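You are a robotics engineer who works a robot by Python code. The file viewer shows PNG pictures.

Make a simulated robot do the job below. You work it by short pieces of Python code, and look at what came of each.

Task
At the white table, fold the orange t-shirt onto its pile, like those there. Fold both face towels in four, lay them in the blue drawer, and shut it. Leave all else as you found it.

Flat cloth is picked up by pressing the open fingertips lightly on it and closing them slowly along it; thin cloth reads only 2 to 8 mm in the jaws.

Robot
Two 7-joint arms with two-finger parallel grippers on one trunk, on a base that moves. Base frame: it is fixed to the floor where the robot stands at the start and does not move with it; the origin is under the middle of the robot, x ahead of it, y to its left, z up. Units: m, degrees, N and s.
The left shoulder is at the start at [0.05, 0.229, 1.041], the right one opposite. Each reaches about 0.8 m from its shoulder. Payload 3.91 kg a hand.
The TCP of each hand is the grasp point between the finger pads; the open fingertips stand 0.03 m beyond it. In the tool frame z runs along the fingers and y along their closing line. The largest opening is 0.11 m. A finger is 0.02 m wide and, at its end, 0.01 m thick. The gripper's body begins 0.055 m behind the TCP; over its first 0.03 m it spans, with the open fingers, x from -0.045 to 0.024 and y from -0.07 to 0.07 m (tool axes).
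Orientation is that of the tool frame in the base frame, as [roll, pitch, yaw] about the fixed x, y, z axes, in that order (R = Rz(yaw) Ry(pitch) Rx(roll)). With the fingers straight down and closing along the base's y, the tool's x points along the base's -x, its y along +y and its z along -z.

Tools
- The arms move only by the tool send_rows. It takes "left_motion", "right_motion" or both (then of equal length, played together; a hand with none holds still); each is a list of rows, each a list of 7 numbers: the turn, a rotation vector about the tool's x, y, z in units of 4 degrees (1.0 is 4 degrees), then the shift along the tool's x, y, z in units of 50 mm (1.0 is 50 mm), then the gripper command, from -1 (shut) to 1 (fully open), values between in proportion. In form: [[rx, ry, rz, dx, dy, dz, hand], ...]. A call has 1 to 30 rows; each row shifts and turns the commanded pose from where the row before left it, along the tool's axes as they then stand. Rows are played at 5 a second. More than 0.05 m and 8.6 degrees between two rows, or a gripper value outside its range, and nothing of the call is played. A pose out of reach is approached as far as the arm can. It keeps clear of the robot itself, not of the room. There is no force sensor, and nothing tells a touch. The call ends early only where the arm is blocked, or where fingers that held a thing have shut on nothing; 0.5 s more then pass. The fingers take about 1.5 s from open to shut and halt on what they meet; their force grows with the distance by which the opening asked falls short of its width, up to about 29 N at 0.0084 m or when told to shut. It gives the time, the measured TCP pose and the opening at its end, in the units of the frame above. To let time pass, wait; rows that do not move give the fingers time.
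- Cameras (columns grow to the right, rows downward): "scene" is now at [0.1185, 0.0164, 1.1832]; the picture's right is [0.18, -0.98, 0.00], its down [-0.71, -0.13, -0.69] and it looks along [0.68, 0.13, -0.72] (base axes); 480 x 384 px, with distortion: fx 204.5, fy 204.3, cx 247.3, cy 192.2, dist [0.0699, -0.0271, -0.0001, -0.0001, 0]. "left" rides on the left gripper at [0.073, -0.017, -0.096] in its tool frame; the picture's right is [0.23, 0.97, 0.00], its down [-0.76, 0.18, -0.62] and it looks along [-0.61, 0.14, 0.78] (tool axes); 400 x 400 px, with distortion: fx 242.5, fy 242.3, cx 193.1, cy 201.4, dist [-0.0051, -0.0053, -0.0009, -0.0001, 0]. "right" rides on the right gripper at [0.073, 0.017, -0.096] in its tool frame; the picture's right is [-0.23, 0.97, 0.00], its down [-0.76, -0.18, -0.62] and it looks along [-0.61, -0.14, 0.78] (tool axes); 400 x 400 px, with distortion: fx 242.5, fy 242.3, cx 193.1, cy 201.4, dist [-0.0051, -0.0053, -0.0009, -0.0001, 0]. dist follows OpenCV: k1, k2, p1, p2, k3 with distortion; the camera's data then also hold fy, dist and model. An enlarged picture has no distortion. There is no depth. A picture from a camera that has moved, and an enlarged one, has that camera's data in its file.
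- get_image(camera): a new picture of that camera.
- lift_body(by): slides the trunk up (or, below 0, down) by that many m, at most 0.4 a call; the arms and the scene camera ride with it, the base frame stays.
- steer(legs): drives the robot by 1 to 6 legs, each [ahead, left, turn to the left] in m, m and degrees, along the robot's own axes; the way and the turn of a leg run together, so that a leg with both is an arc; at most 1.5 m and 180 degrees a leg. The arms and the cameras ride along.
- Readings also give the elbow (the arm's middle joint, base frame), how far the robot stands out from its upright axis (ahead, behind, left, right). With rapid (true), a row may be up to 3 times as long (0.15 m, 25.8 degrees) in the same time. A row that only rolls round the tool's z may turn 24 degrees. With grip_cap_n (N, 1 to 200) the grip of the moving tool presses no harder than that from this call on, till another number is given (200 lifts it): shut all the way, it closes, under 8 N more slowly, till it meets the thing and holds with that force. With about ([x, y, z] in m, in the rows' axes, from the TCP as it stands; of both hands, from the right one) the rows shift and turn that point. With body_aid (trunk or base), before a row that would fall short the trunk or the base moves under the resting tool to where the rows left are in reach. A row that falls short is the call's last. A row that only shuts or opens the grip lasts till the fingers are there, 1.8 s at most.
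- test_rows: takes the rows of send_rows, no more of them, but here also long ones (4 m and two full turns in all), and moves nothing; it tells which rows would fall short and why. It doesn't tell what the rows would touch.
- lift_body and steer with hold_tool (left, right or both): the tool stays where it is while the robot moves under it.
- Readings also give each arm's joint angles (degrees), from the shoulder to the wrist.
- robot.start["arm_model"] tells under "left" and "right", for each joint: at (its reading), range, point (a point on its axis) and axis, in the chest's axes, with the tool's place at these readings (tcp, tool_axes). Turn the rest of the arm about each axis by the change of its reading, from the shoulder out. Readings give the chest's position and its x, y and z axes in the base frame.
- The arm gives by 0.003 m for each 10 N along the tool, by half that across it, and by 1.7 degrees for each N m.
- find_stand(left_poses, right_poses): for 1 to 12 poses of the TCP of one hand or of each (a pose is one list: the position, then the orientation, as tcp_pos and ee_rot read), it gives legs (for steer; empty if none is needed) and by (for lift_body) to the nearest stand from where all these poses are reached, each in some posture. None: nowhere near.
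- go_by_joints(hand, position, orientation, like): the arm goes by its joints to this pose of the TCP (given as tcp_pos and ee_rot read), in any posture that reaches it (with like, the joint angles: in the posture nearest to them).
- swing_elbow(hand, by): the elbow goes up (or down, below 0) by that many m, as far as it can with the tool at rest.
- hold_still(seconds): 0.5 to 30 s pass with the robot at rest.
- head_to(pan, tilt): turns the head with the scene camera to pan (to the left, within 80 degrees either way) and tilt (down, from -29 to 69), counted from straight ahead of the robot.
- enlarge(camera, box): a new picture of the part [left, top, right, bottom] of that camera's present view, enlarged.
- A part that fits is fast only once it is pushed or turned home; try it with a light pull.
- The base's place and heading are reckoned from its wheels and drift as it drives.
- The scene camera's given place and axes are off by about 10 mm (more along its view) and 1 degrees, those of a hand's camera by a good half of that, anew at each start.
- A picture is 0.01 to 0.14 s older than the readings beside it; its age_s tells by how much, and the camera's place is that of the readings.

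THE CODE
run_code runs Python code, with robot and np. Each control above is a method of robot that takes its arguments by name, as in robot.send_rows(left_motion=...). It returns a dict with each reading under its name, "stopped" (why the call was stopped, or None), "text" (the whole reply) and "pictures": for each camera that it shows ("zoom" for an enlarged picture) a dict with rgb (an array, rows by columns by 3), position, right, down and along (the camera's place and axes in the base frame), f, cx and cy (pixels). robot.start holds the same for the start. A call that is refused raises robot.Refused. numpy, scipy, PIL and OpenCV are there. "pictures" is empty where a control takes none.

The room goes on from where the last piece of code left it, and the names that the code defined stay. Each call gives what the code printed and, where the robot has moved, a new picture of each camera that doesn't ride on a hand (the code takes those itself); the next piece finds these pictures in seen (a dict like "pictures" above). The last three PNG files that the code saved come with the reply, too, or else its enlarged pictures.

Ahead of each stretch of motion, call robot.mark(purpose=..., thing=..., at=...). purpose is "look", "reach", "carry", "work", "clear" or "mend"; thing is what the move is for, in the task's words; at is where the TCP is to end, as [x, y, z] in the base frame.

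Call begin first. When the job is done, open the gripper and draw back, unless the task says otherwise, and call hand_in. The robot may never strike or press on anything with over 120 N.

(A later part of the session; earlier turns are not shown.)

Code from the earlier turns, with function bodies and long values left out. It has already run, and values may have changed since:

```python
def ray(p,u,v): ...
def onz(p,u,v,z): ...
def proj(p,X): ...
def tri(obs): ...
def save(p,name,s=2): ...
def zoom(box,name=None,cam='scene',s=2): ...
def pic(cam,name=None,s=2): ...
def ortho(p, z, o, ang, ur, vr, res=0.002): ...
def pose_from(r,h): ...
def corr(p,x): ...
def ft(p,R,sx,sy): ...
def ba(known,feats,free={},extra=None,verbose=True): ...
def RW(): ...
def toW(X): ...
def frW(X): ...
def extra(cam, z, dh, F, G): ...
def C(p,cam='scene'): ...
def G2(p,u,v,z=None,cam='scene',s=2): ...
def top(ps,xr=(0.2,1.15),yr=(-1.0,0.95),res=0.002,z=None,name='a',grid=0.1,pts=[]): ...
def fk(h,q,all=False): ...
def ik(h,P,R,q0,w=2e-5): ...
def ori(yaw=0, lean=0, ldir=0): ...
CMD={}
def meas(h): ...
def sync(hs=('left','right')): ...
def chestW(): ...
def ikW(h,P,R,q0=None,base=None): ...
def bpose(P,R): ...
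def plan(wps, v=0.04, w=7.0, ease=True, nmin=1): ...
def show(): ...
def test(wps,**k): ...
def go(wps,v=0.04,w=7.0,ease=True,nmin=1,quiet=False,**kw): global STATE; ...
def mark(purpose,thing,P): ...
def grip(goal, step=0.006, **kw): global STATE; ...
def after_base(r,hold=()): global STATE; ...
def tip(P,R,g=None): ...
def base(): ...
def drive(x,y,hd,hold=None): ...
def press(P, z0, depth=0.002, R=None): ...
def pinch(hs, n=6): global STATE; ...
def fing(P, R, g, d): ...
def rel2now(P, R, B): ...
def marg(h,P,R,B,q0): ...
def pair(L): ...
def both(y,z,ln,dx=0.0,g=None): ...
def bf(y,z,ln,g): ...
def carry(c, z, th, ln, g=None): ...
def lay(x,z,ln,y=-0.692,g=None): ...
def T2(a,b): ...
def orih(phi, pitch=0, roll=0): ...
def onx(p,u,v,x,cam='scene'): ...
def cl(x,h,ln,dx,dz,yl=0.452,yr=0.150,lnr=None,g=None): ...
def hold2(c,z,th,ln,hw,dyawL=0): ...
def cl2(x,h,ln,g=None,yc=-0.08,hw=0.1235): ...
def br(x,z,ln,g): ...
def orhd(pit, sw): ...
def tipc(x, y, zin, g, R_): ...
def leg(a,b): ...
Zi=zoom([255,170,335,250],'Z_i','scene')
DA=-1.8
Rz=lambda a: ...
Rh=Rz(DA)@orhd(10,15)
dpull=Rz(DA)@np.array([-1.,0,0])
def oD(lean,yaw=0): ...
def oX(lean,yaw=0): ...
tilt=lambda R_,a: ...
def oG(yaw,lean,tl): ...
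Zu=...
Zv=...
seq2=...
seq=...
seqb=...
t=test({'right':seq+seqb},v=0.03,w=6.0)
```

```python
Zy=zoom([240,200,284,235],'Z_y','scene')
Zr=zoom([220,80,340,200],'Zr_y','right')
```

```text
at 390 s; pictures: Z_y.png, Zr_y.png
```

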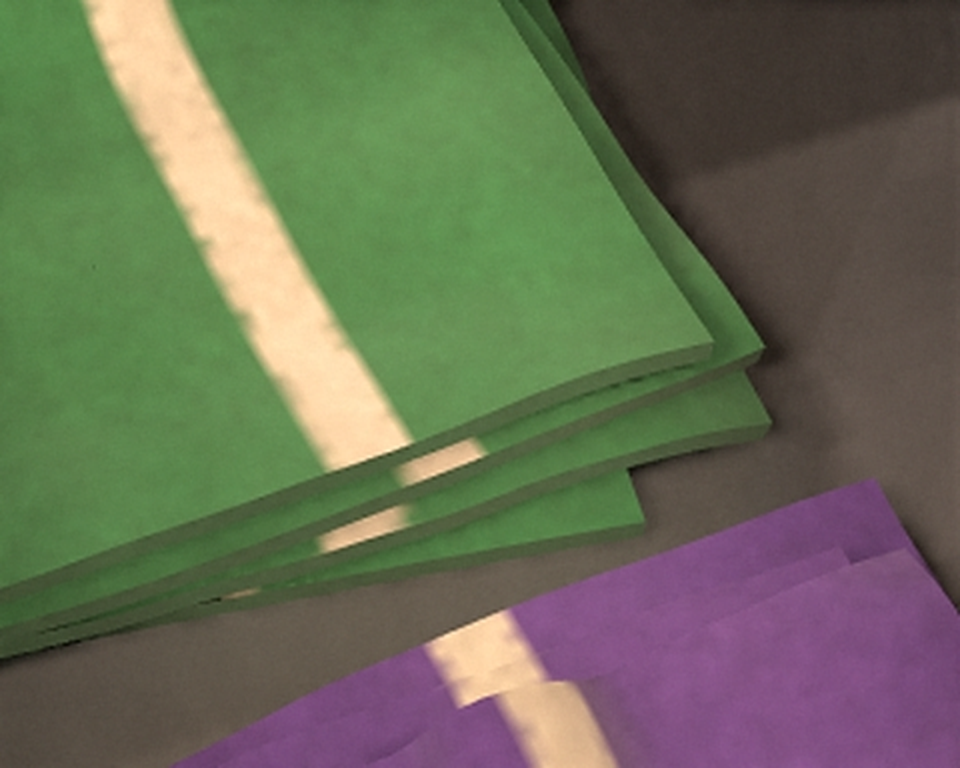

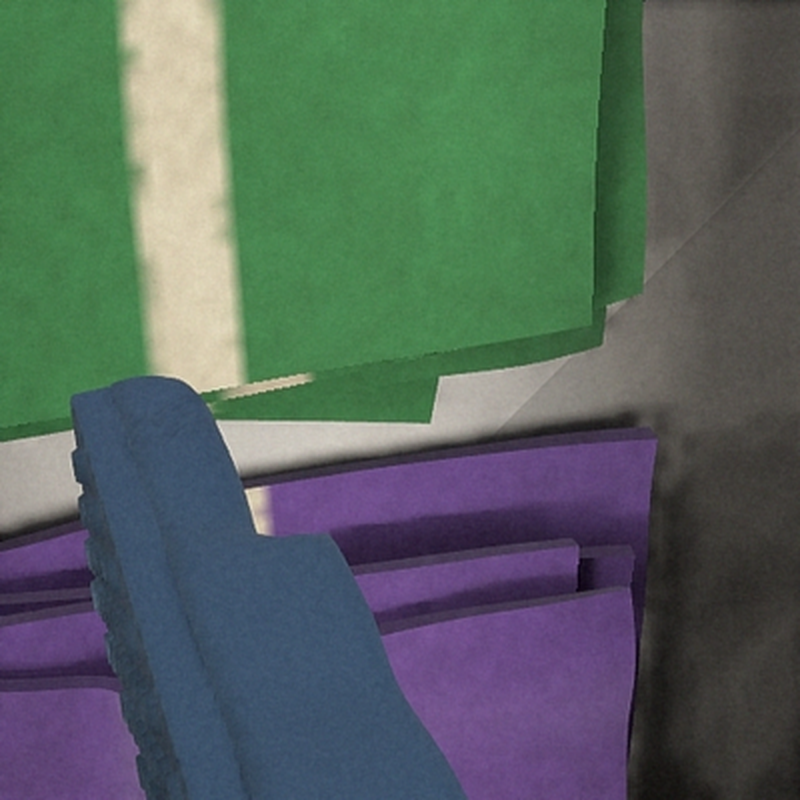

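```python
cs=[G2(Zy,*uv,z) for uv,z in (((642,522),0.676),((770,424),0.680),((765,347),0.684),((711,343),0.688))]
print(np.round(cs,3))
La=CMD['left'][0].copy(); Pend=np.array([0.2918,0.5365,0.7366])-0.009*dpull
Ls=[(La+(Pend-La)*f,Rh,0.0) for f in (0.22,0.6,0.93)]
Rs=[tip([0.22,0.53,0.91],oG(-66,0,5),0.07),tip([0.31,0.42,0.96],oG(-42,0,2),0.09),tip([0.36,0.35,0.98],oG(-26,0,0),0.11)]
wp={'left':Ls,'right':Rs}
t=test(wp,v=0.026,w=5.0); print(t[:300])
if 'every row' in t:
    mark('work','blue drawer',Pend)
    go(wp,0.026,5.0)
    go({'left':[(Pend,Rh,0.0)]},0.007,5.0,ease=False)
    S=pic('scene','S_z'); L=pic('left','L_z'); Zz=zoom([245,170,325,250],'Z_z','scene')
```

```text
[[0.264 0.556 0.676]
 [0.292 0.563 0.68 ]
 [0.297 0.575 0.684]
 [0.287 0.577 0.688]]
16 rows: every row is in reach
every row is in reach
left at [0.2777 0.537  0.7367] err [-3.7 -0.   0.1] rot err 0.3 gap 0.0119 q [34.6, 3.6, -75.9, 53.3, -137.5, -15.4, -96.1] elb [-0.1611  0.4243  0.9079]
right at [0.3599 0.3494 1.0108] err [-0.1 -0.6  0.8] rot err 0.4 gap 0.1099 q [113.3, 68.5, -108.5, 123.9, -81.3, 88.0, -31.1] elb [0.4972 0.0814 1.2069]
t 394.2 chest [-0.0413  0.1222  1.161 ] stopped None
left at [0.2924 0.5364 0.7364] err [-8.4  0.2 -0.2] rot err 0.4 gap 0.0119 q [36.1, 0.3, -77.4, 48.6, -137.4, -16.6, -94.6] elb [-0.1418  0.423   0.9129]
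right at [0.3583 0.349  1.0107] err [-1.7 -1.   0.7] rot err 0.3 gap 0.1099 q [113.2, 68.4, -108.5, 124.0, -81.3, 88.0, -30.9] elb [0.4971 0.0825 1.2071]
t 395.1 chest [-0.0421  0.1218  1.161 ] stopped None
at 395 s; pictures: scene, S_z.png, L_z.png, Z_z.png
```

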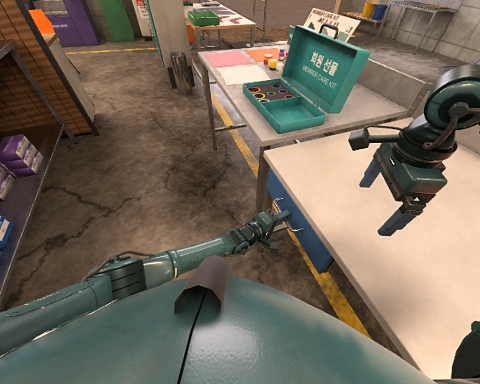

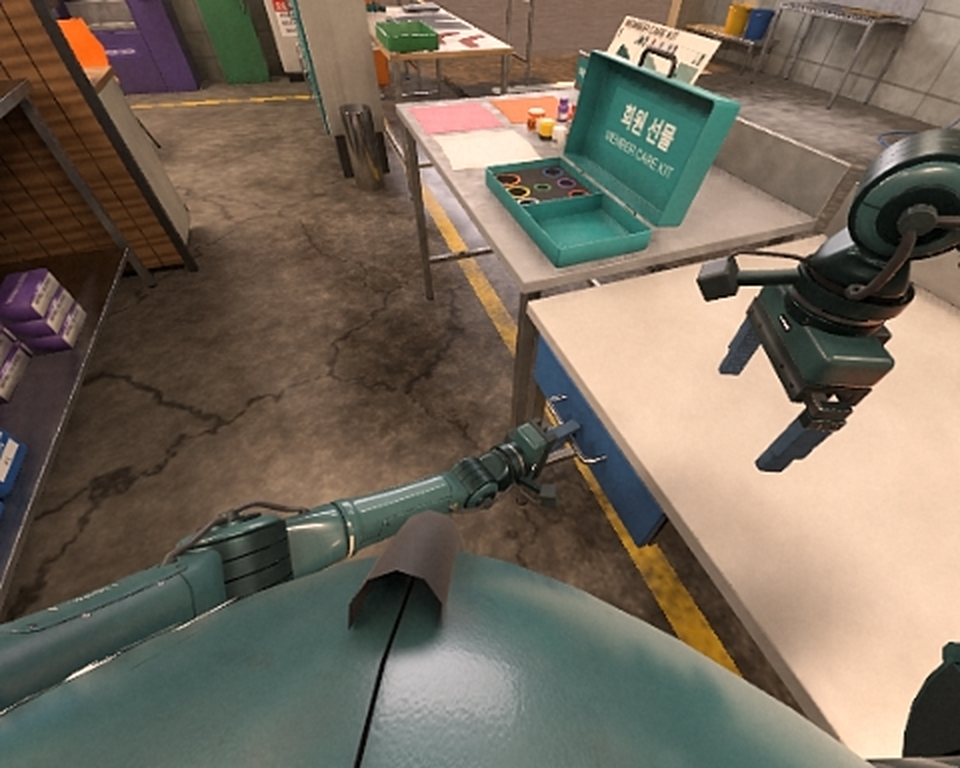

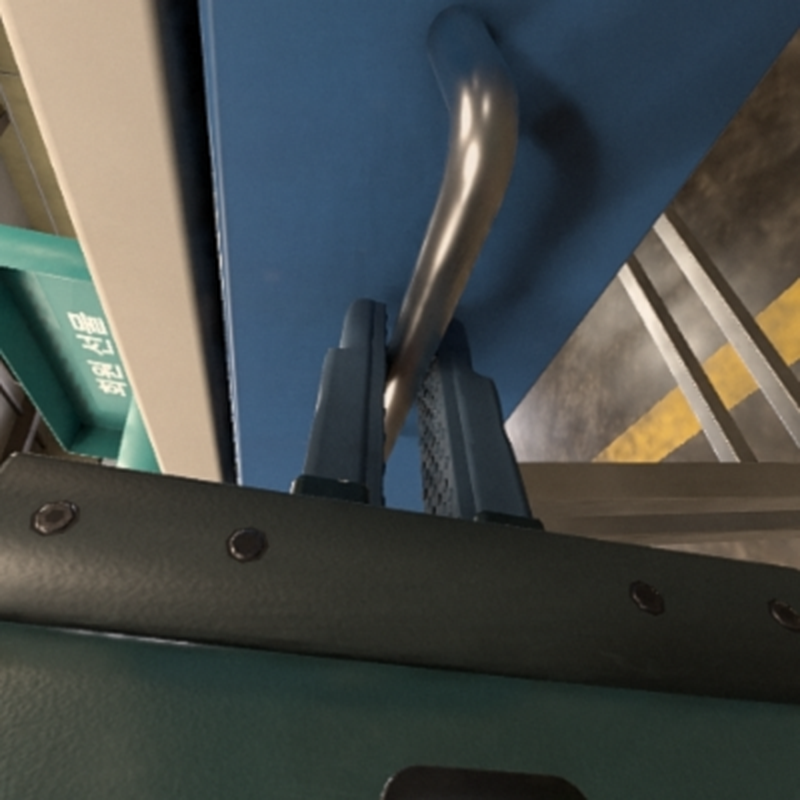

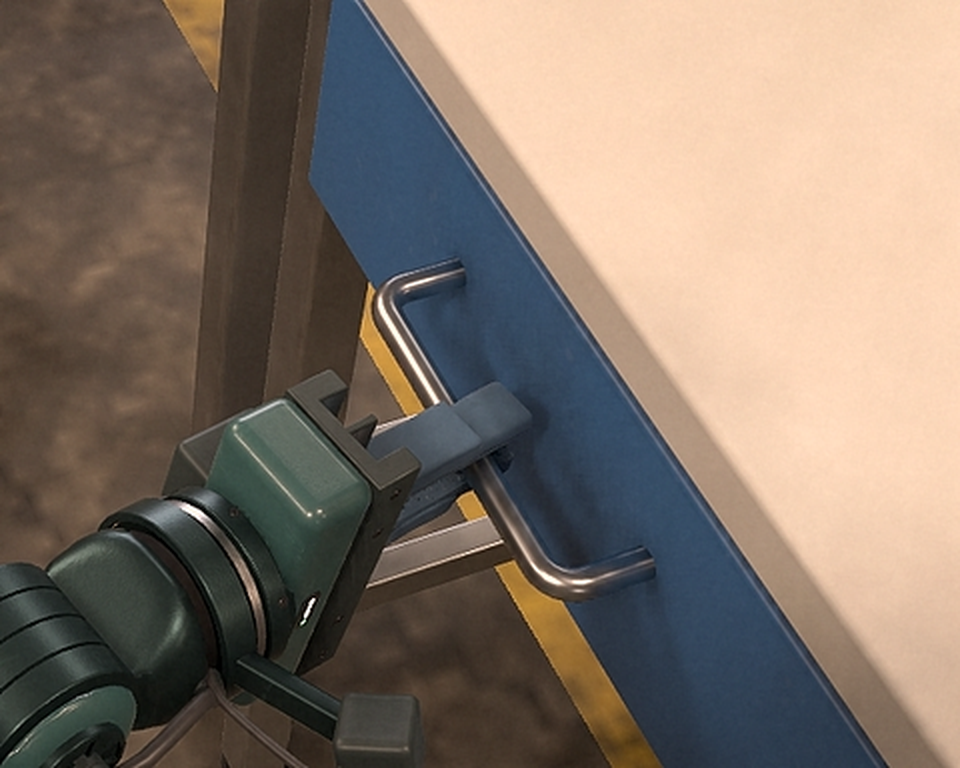

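```python
P0=np.array([0.2925,0.5365,0.7366])
mark('clear','blue drawer',[0.12,0.53,0.80])
go({'left':[(P0-0.001*dpull,Rh,0.016),(P0,Rh,0.032)]},0.02,5.0,ease=False,nmin=2)
wp={'left':[(P0+0.012*dpull+np.array([0,0,0.001]),Rh,0.05),(np.array([0.23,0.53,0.748]),Rh,0.075),(np.array([0.12,0.53,0.80]),Rz(DA)@orhd(20,12),0.11)]}
print(test(wp,v=0.03,w=5.0)[:200])
go(wp,0.03,5.0)
S=pic('scene','S_end'); Ze=zoom([245,170,345,280],'Z_end','scene')
print(G2(Zi,364,273,0.737),G2(Zi,552,564,0.737))
```

```text
left at [0.2944 0.5363 0.7376] err [ 1.9 -0.2  1. ] rot err 0.3 gap 0.0318 q [35.9, 0.6, -76.6, 49.6, -137.3, -15.4, -95.7] elb [-0.1428  0.4228  0.912 ]
right at [0.3607 0.3494 1.0099] err [ 0.7 -0.6 -0.1] rot err 0.2 gap 0.1099 q [113.2, 68.4, -108.5, 124.0, -81.3, 88.0, -30.9] elb [0.4974 0.0813 1.2068]
t 396.0 chest [-0.04    0.1225  1.1611] stopped None
9 rows: every row is in reach
every row is in reach
left at [0.121  0.5304 0.7995] err [ 1.   0.4 -0.5] rot err 0.1 gap 0.1099 q [22.5, 35.4, -61.4, 100.5, -137.8, 11.3, -100.2] elb [-0.3401  0.4241  0.923 ]
right at [0.3604 0.3494 1.0098] err [ 0.4 -0.6 -0.2] rot err 0.2 gap 0.1099 q [113.1, 68.4, -108.6, 124.0, -81.4, 87.9, -30.9] elb [0.4974 0.0815 1.2082]
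t 398.8 chest [-0.0402  0.1226  1.1616] stopped None
[0.3374 0.6043 0.737 ] [0.3322 0.4662 0.737 ]
at 399 s; pictures: scene, S_end.png, Z_end.png
```

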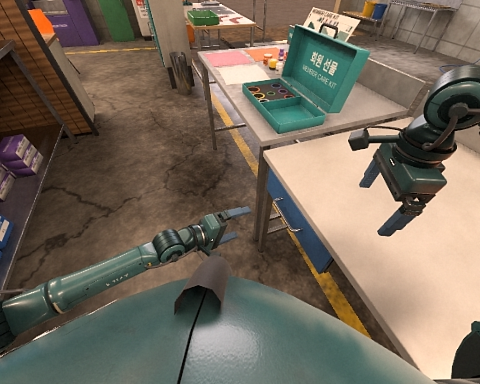

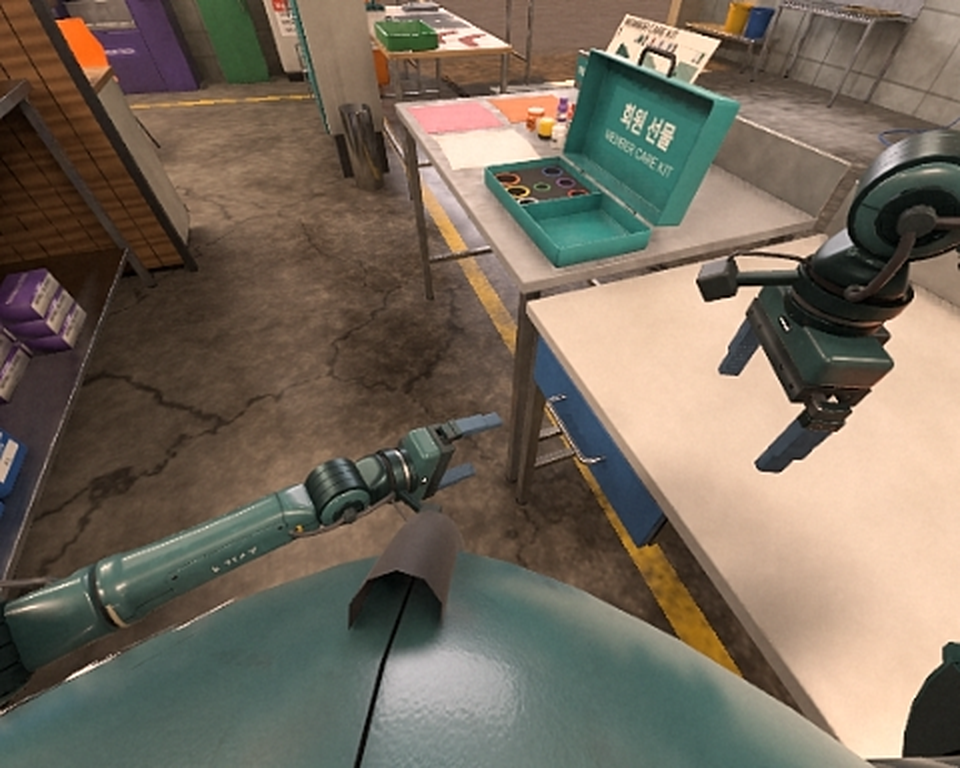

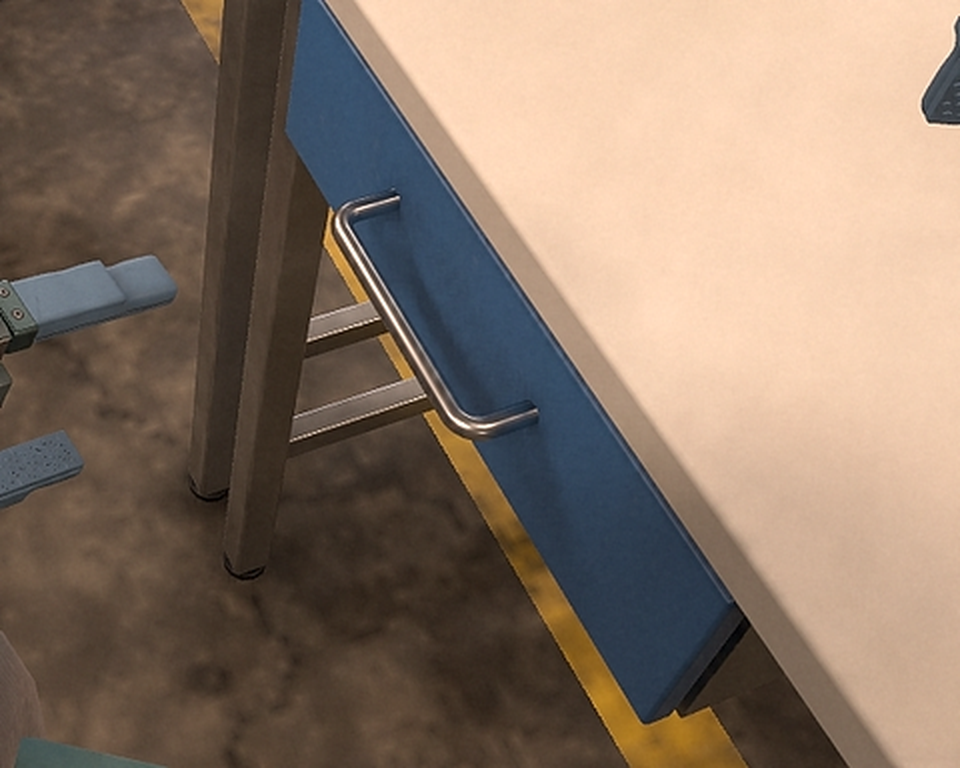

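```python
print(G2(Ze,396,200,0.737),G2(Ze,534,412,0.737))
```

```text
[0.3366 0.6035 0.737 ] [0.3319 0.4659 0.737 ]
at 399 s; pictures: none, as the robot has not moved
```

Request:
hand_in()

```text
Handed in.
```

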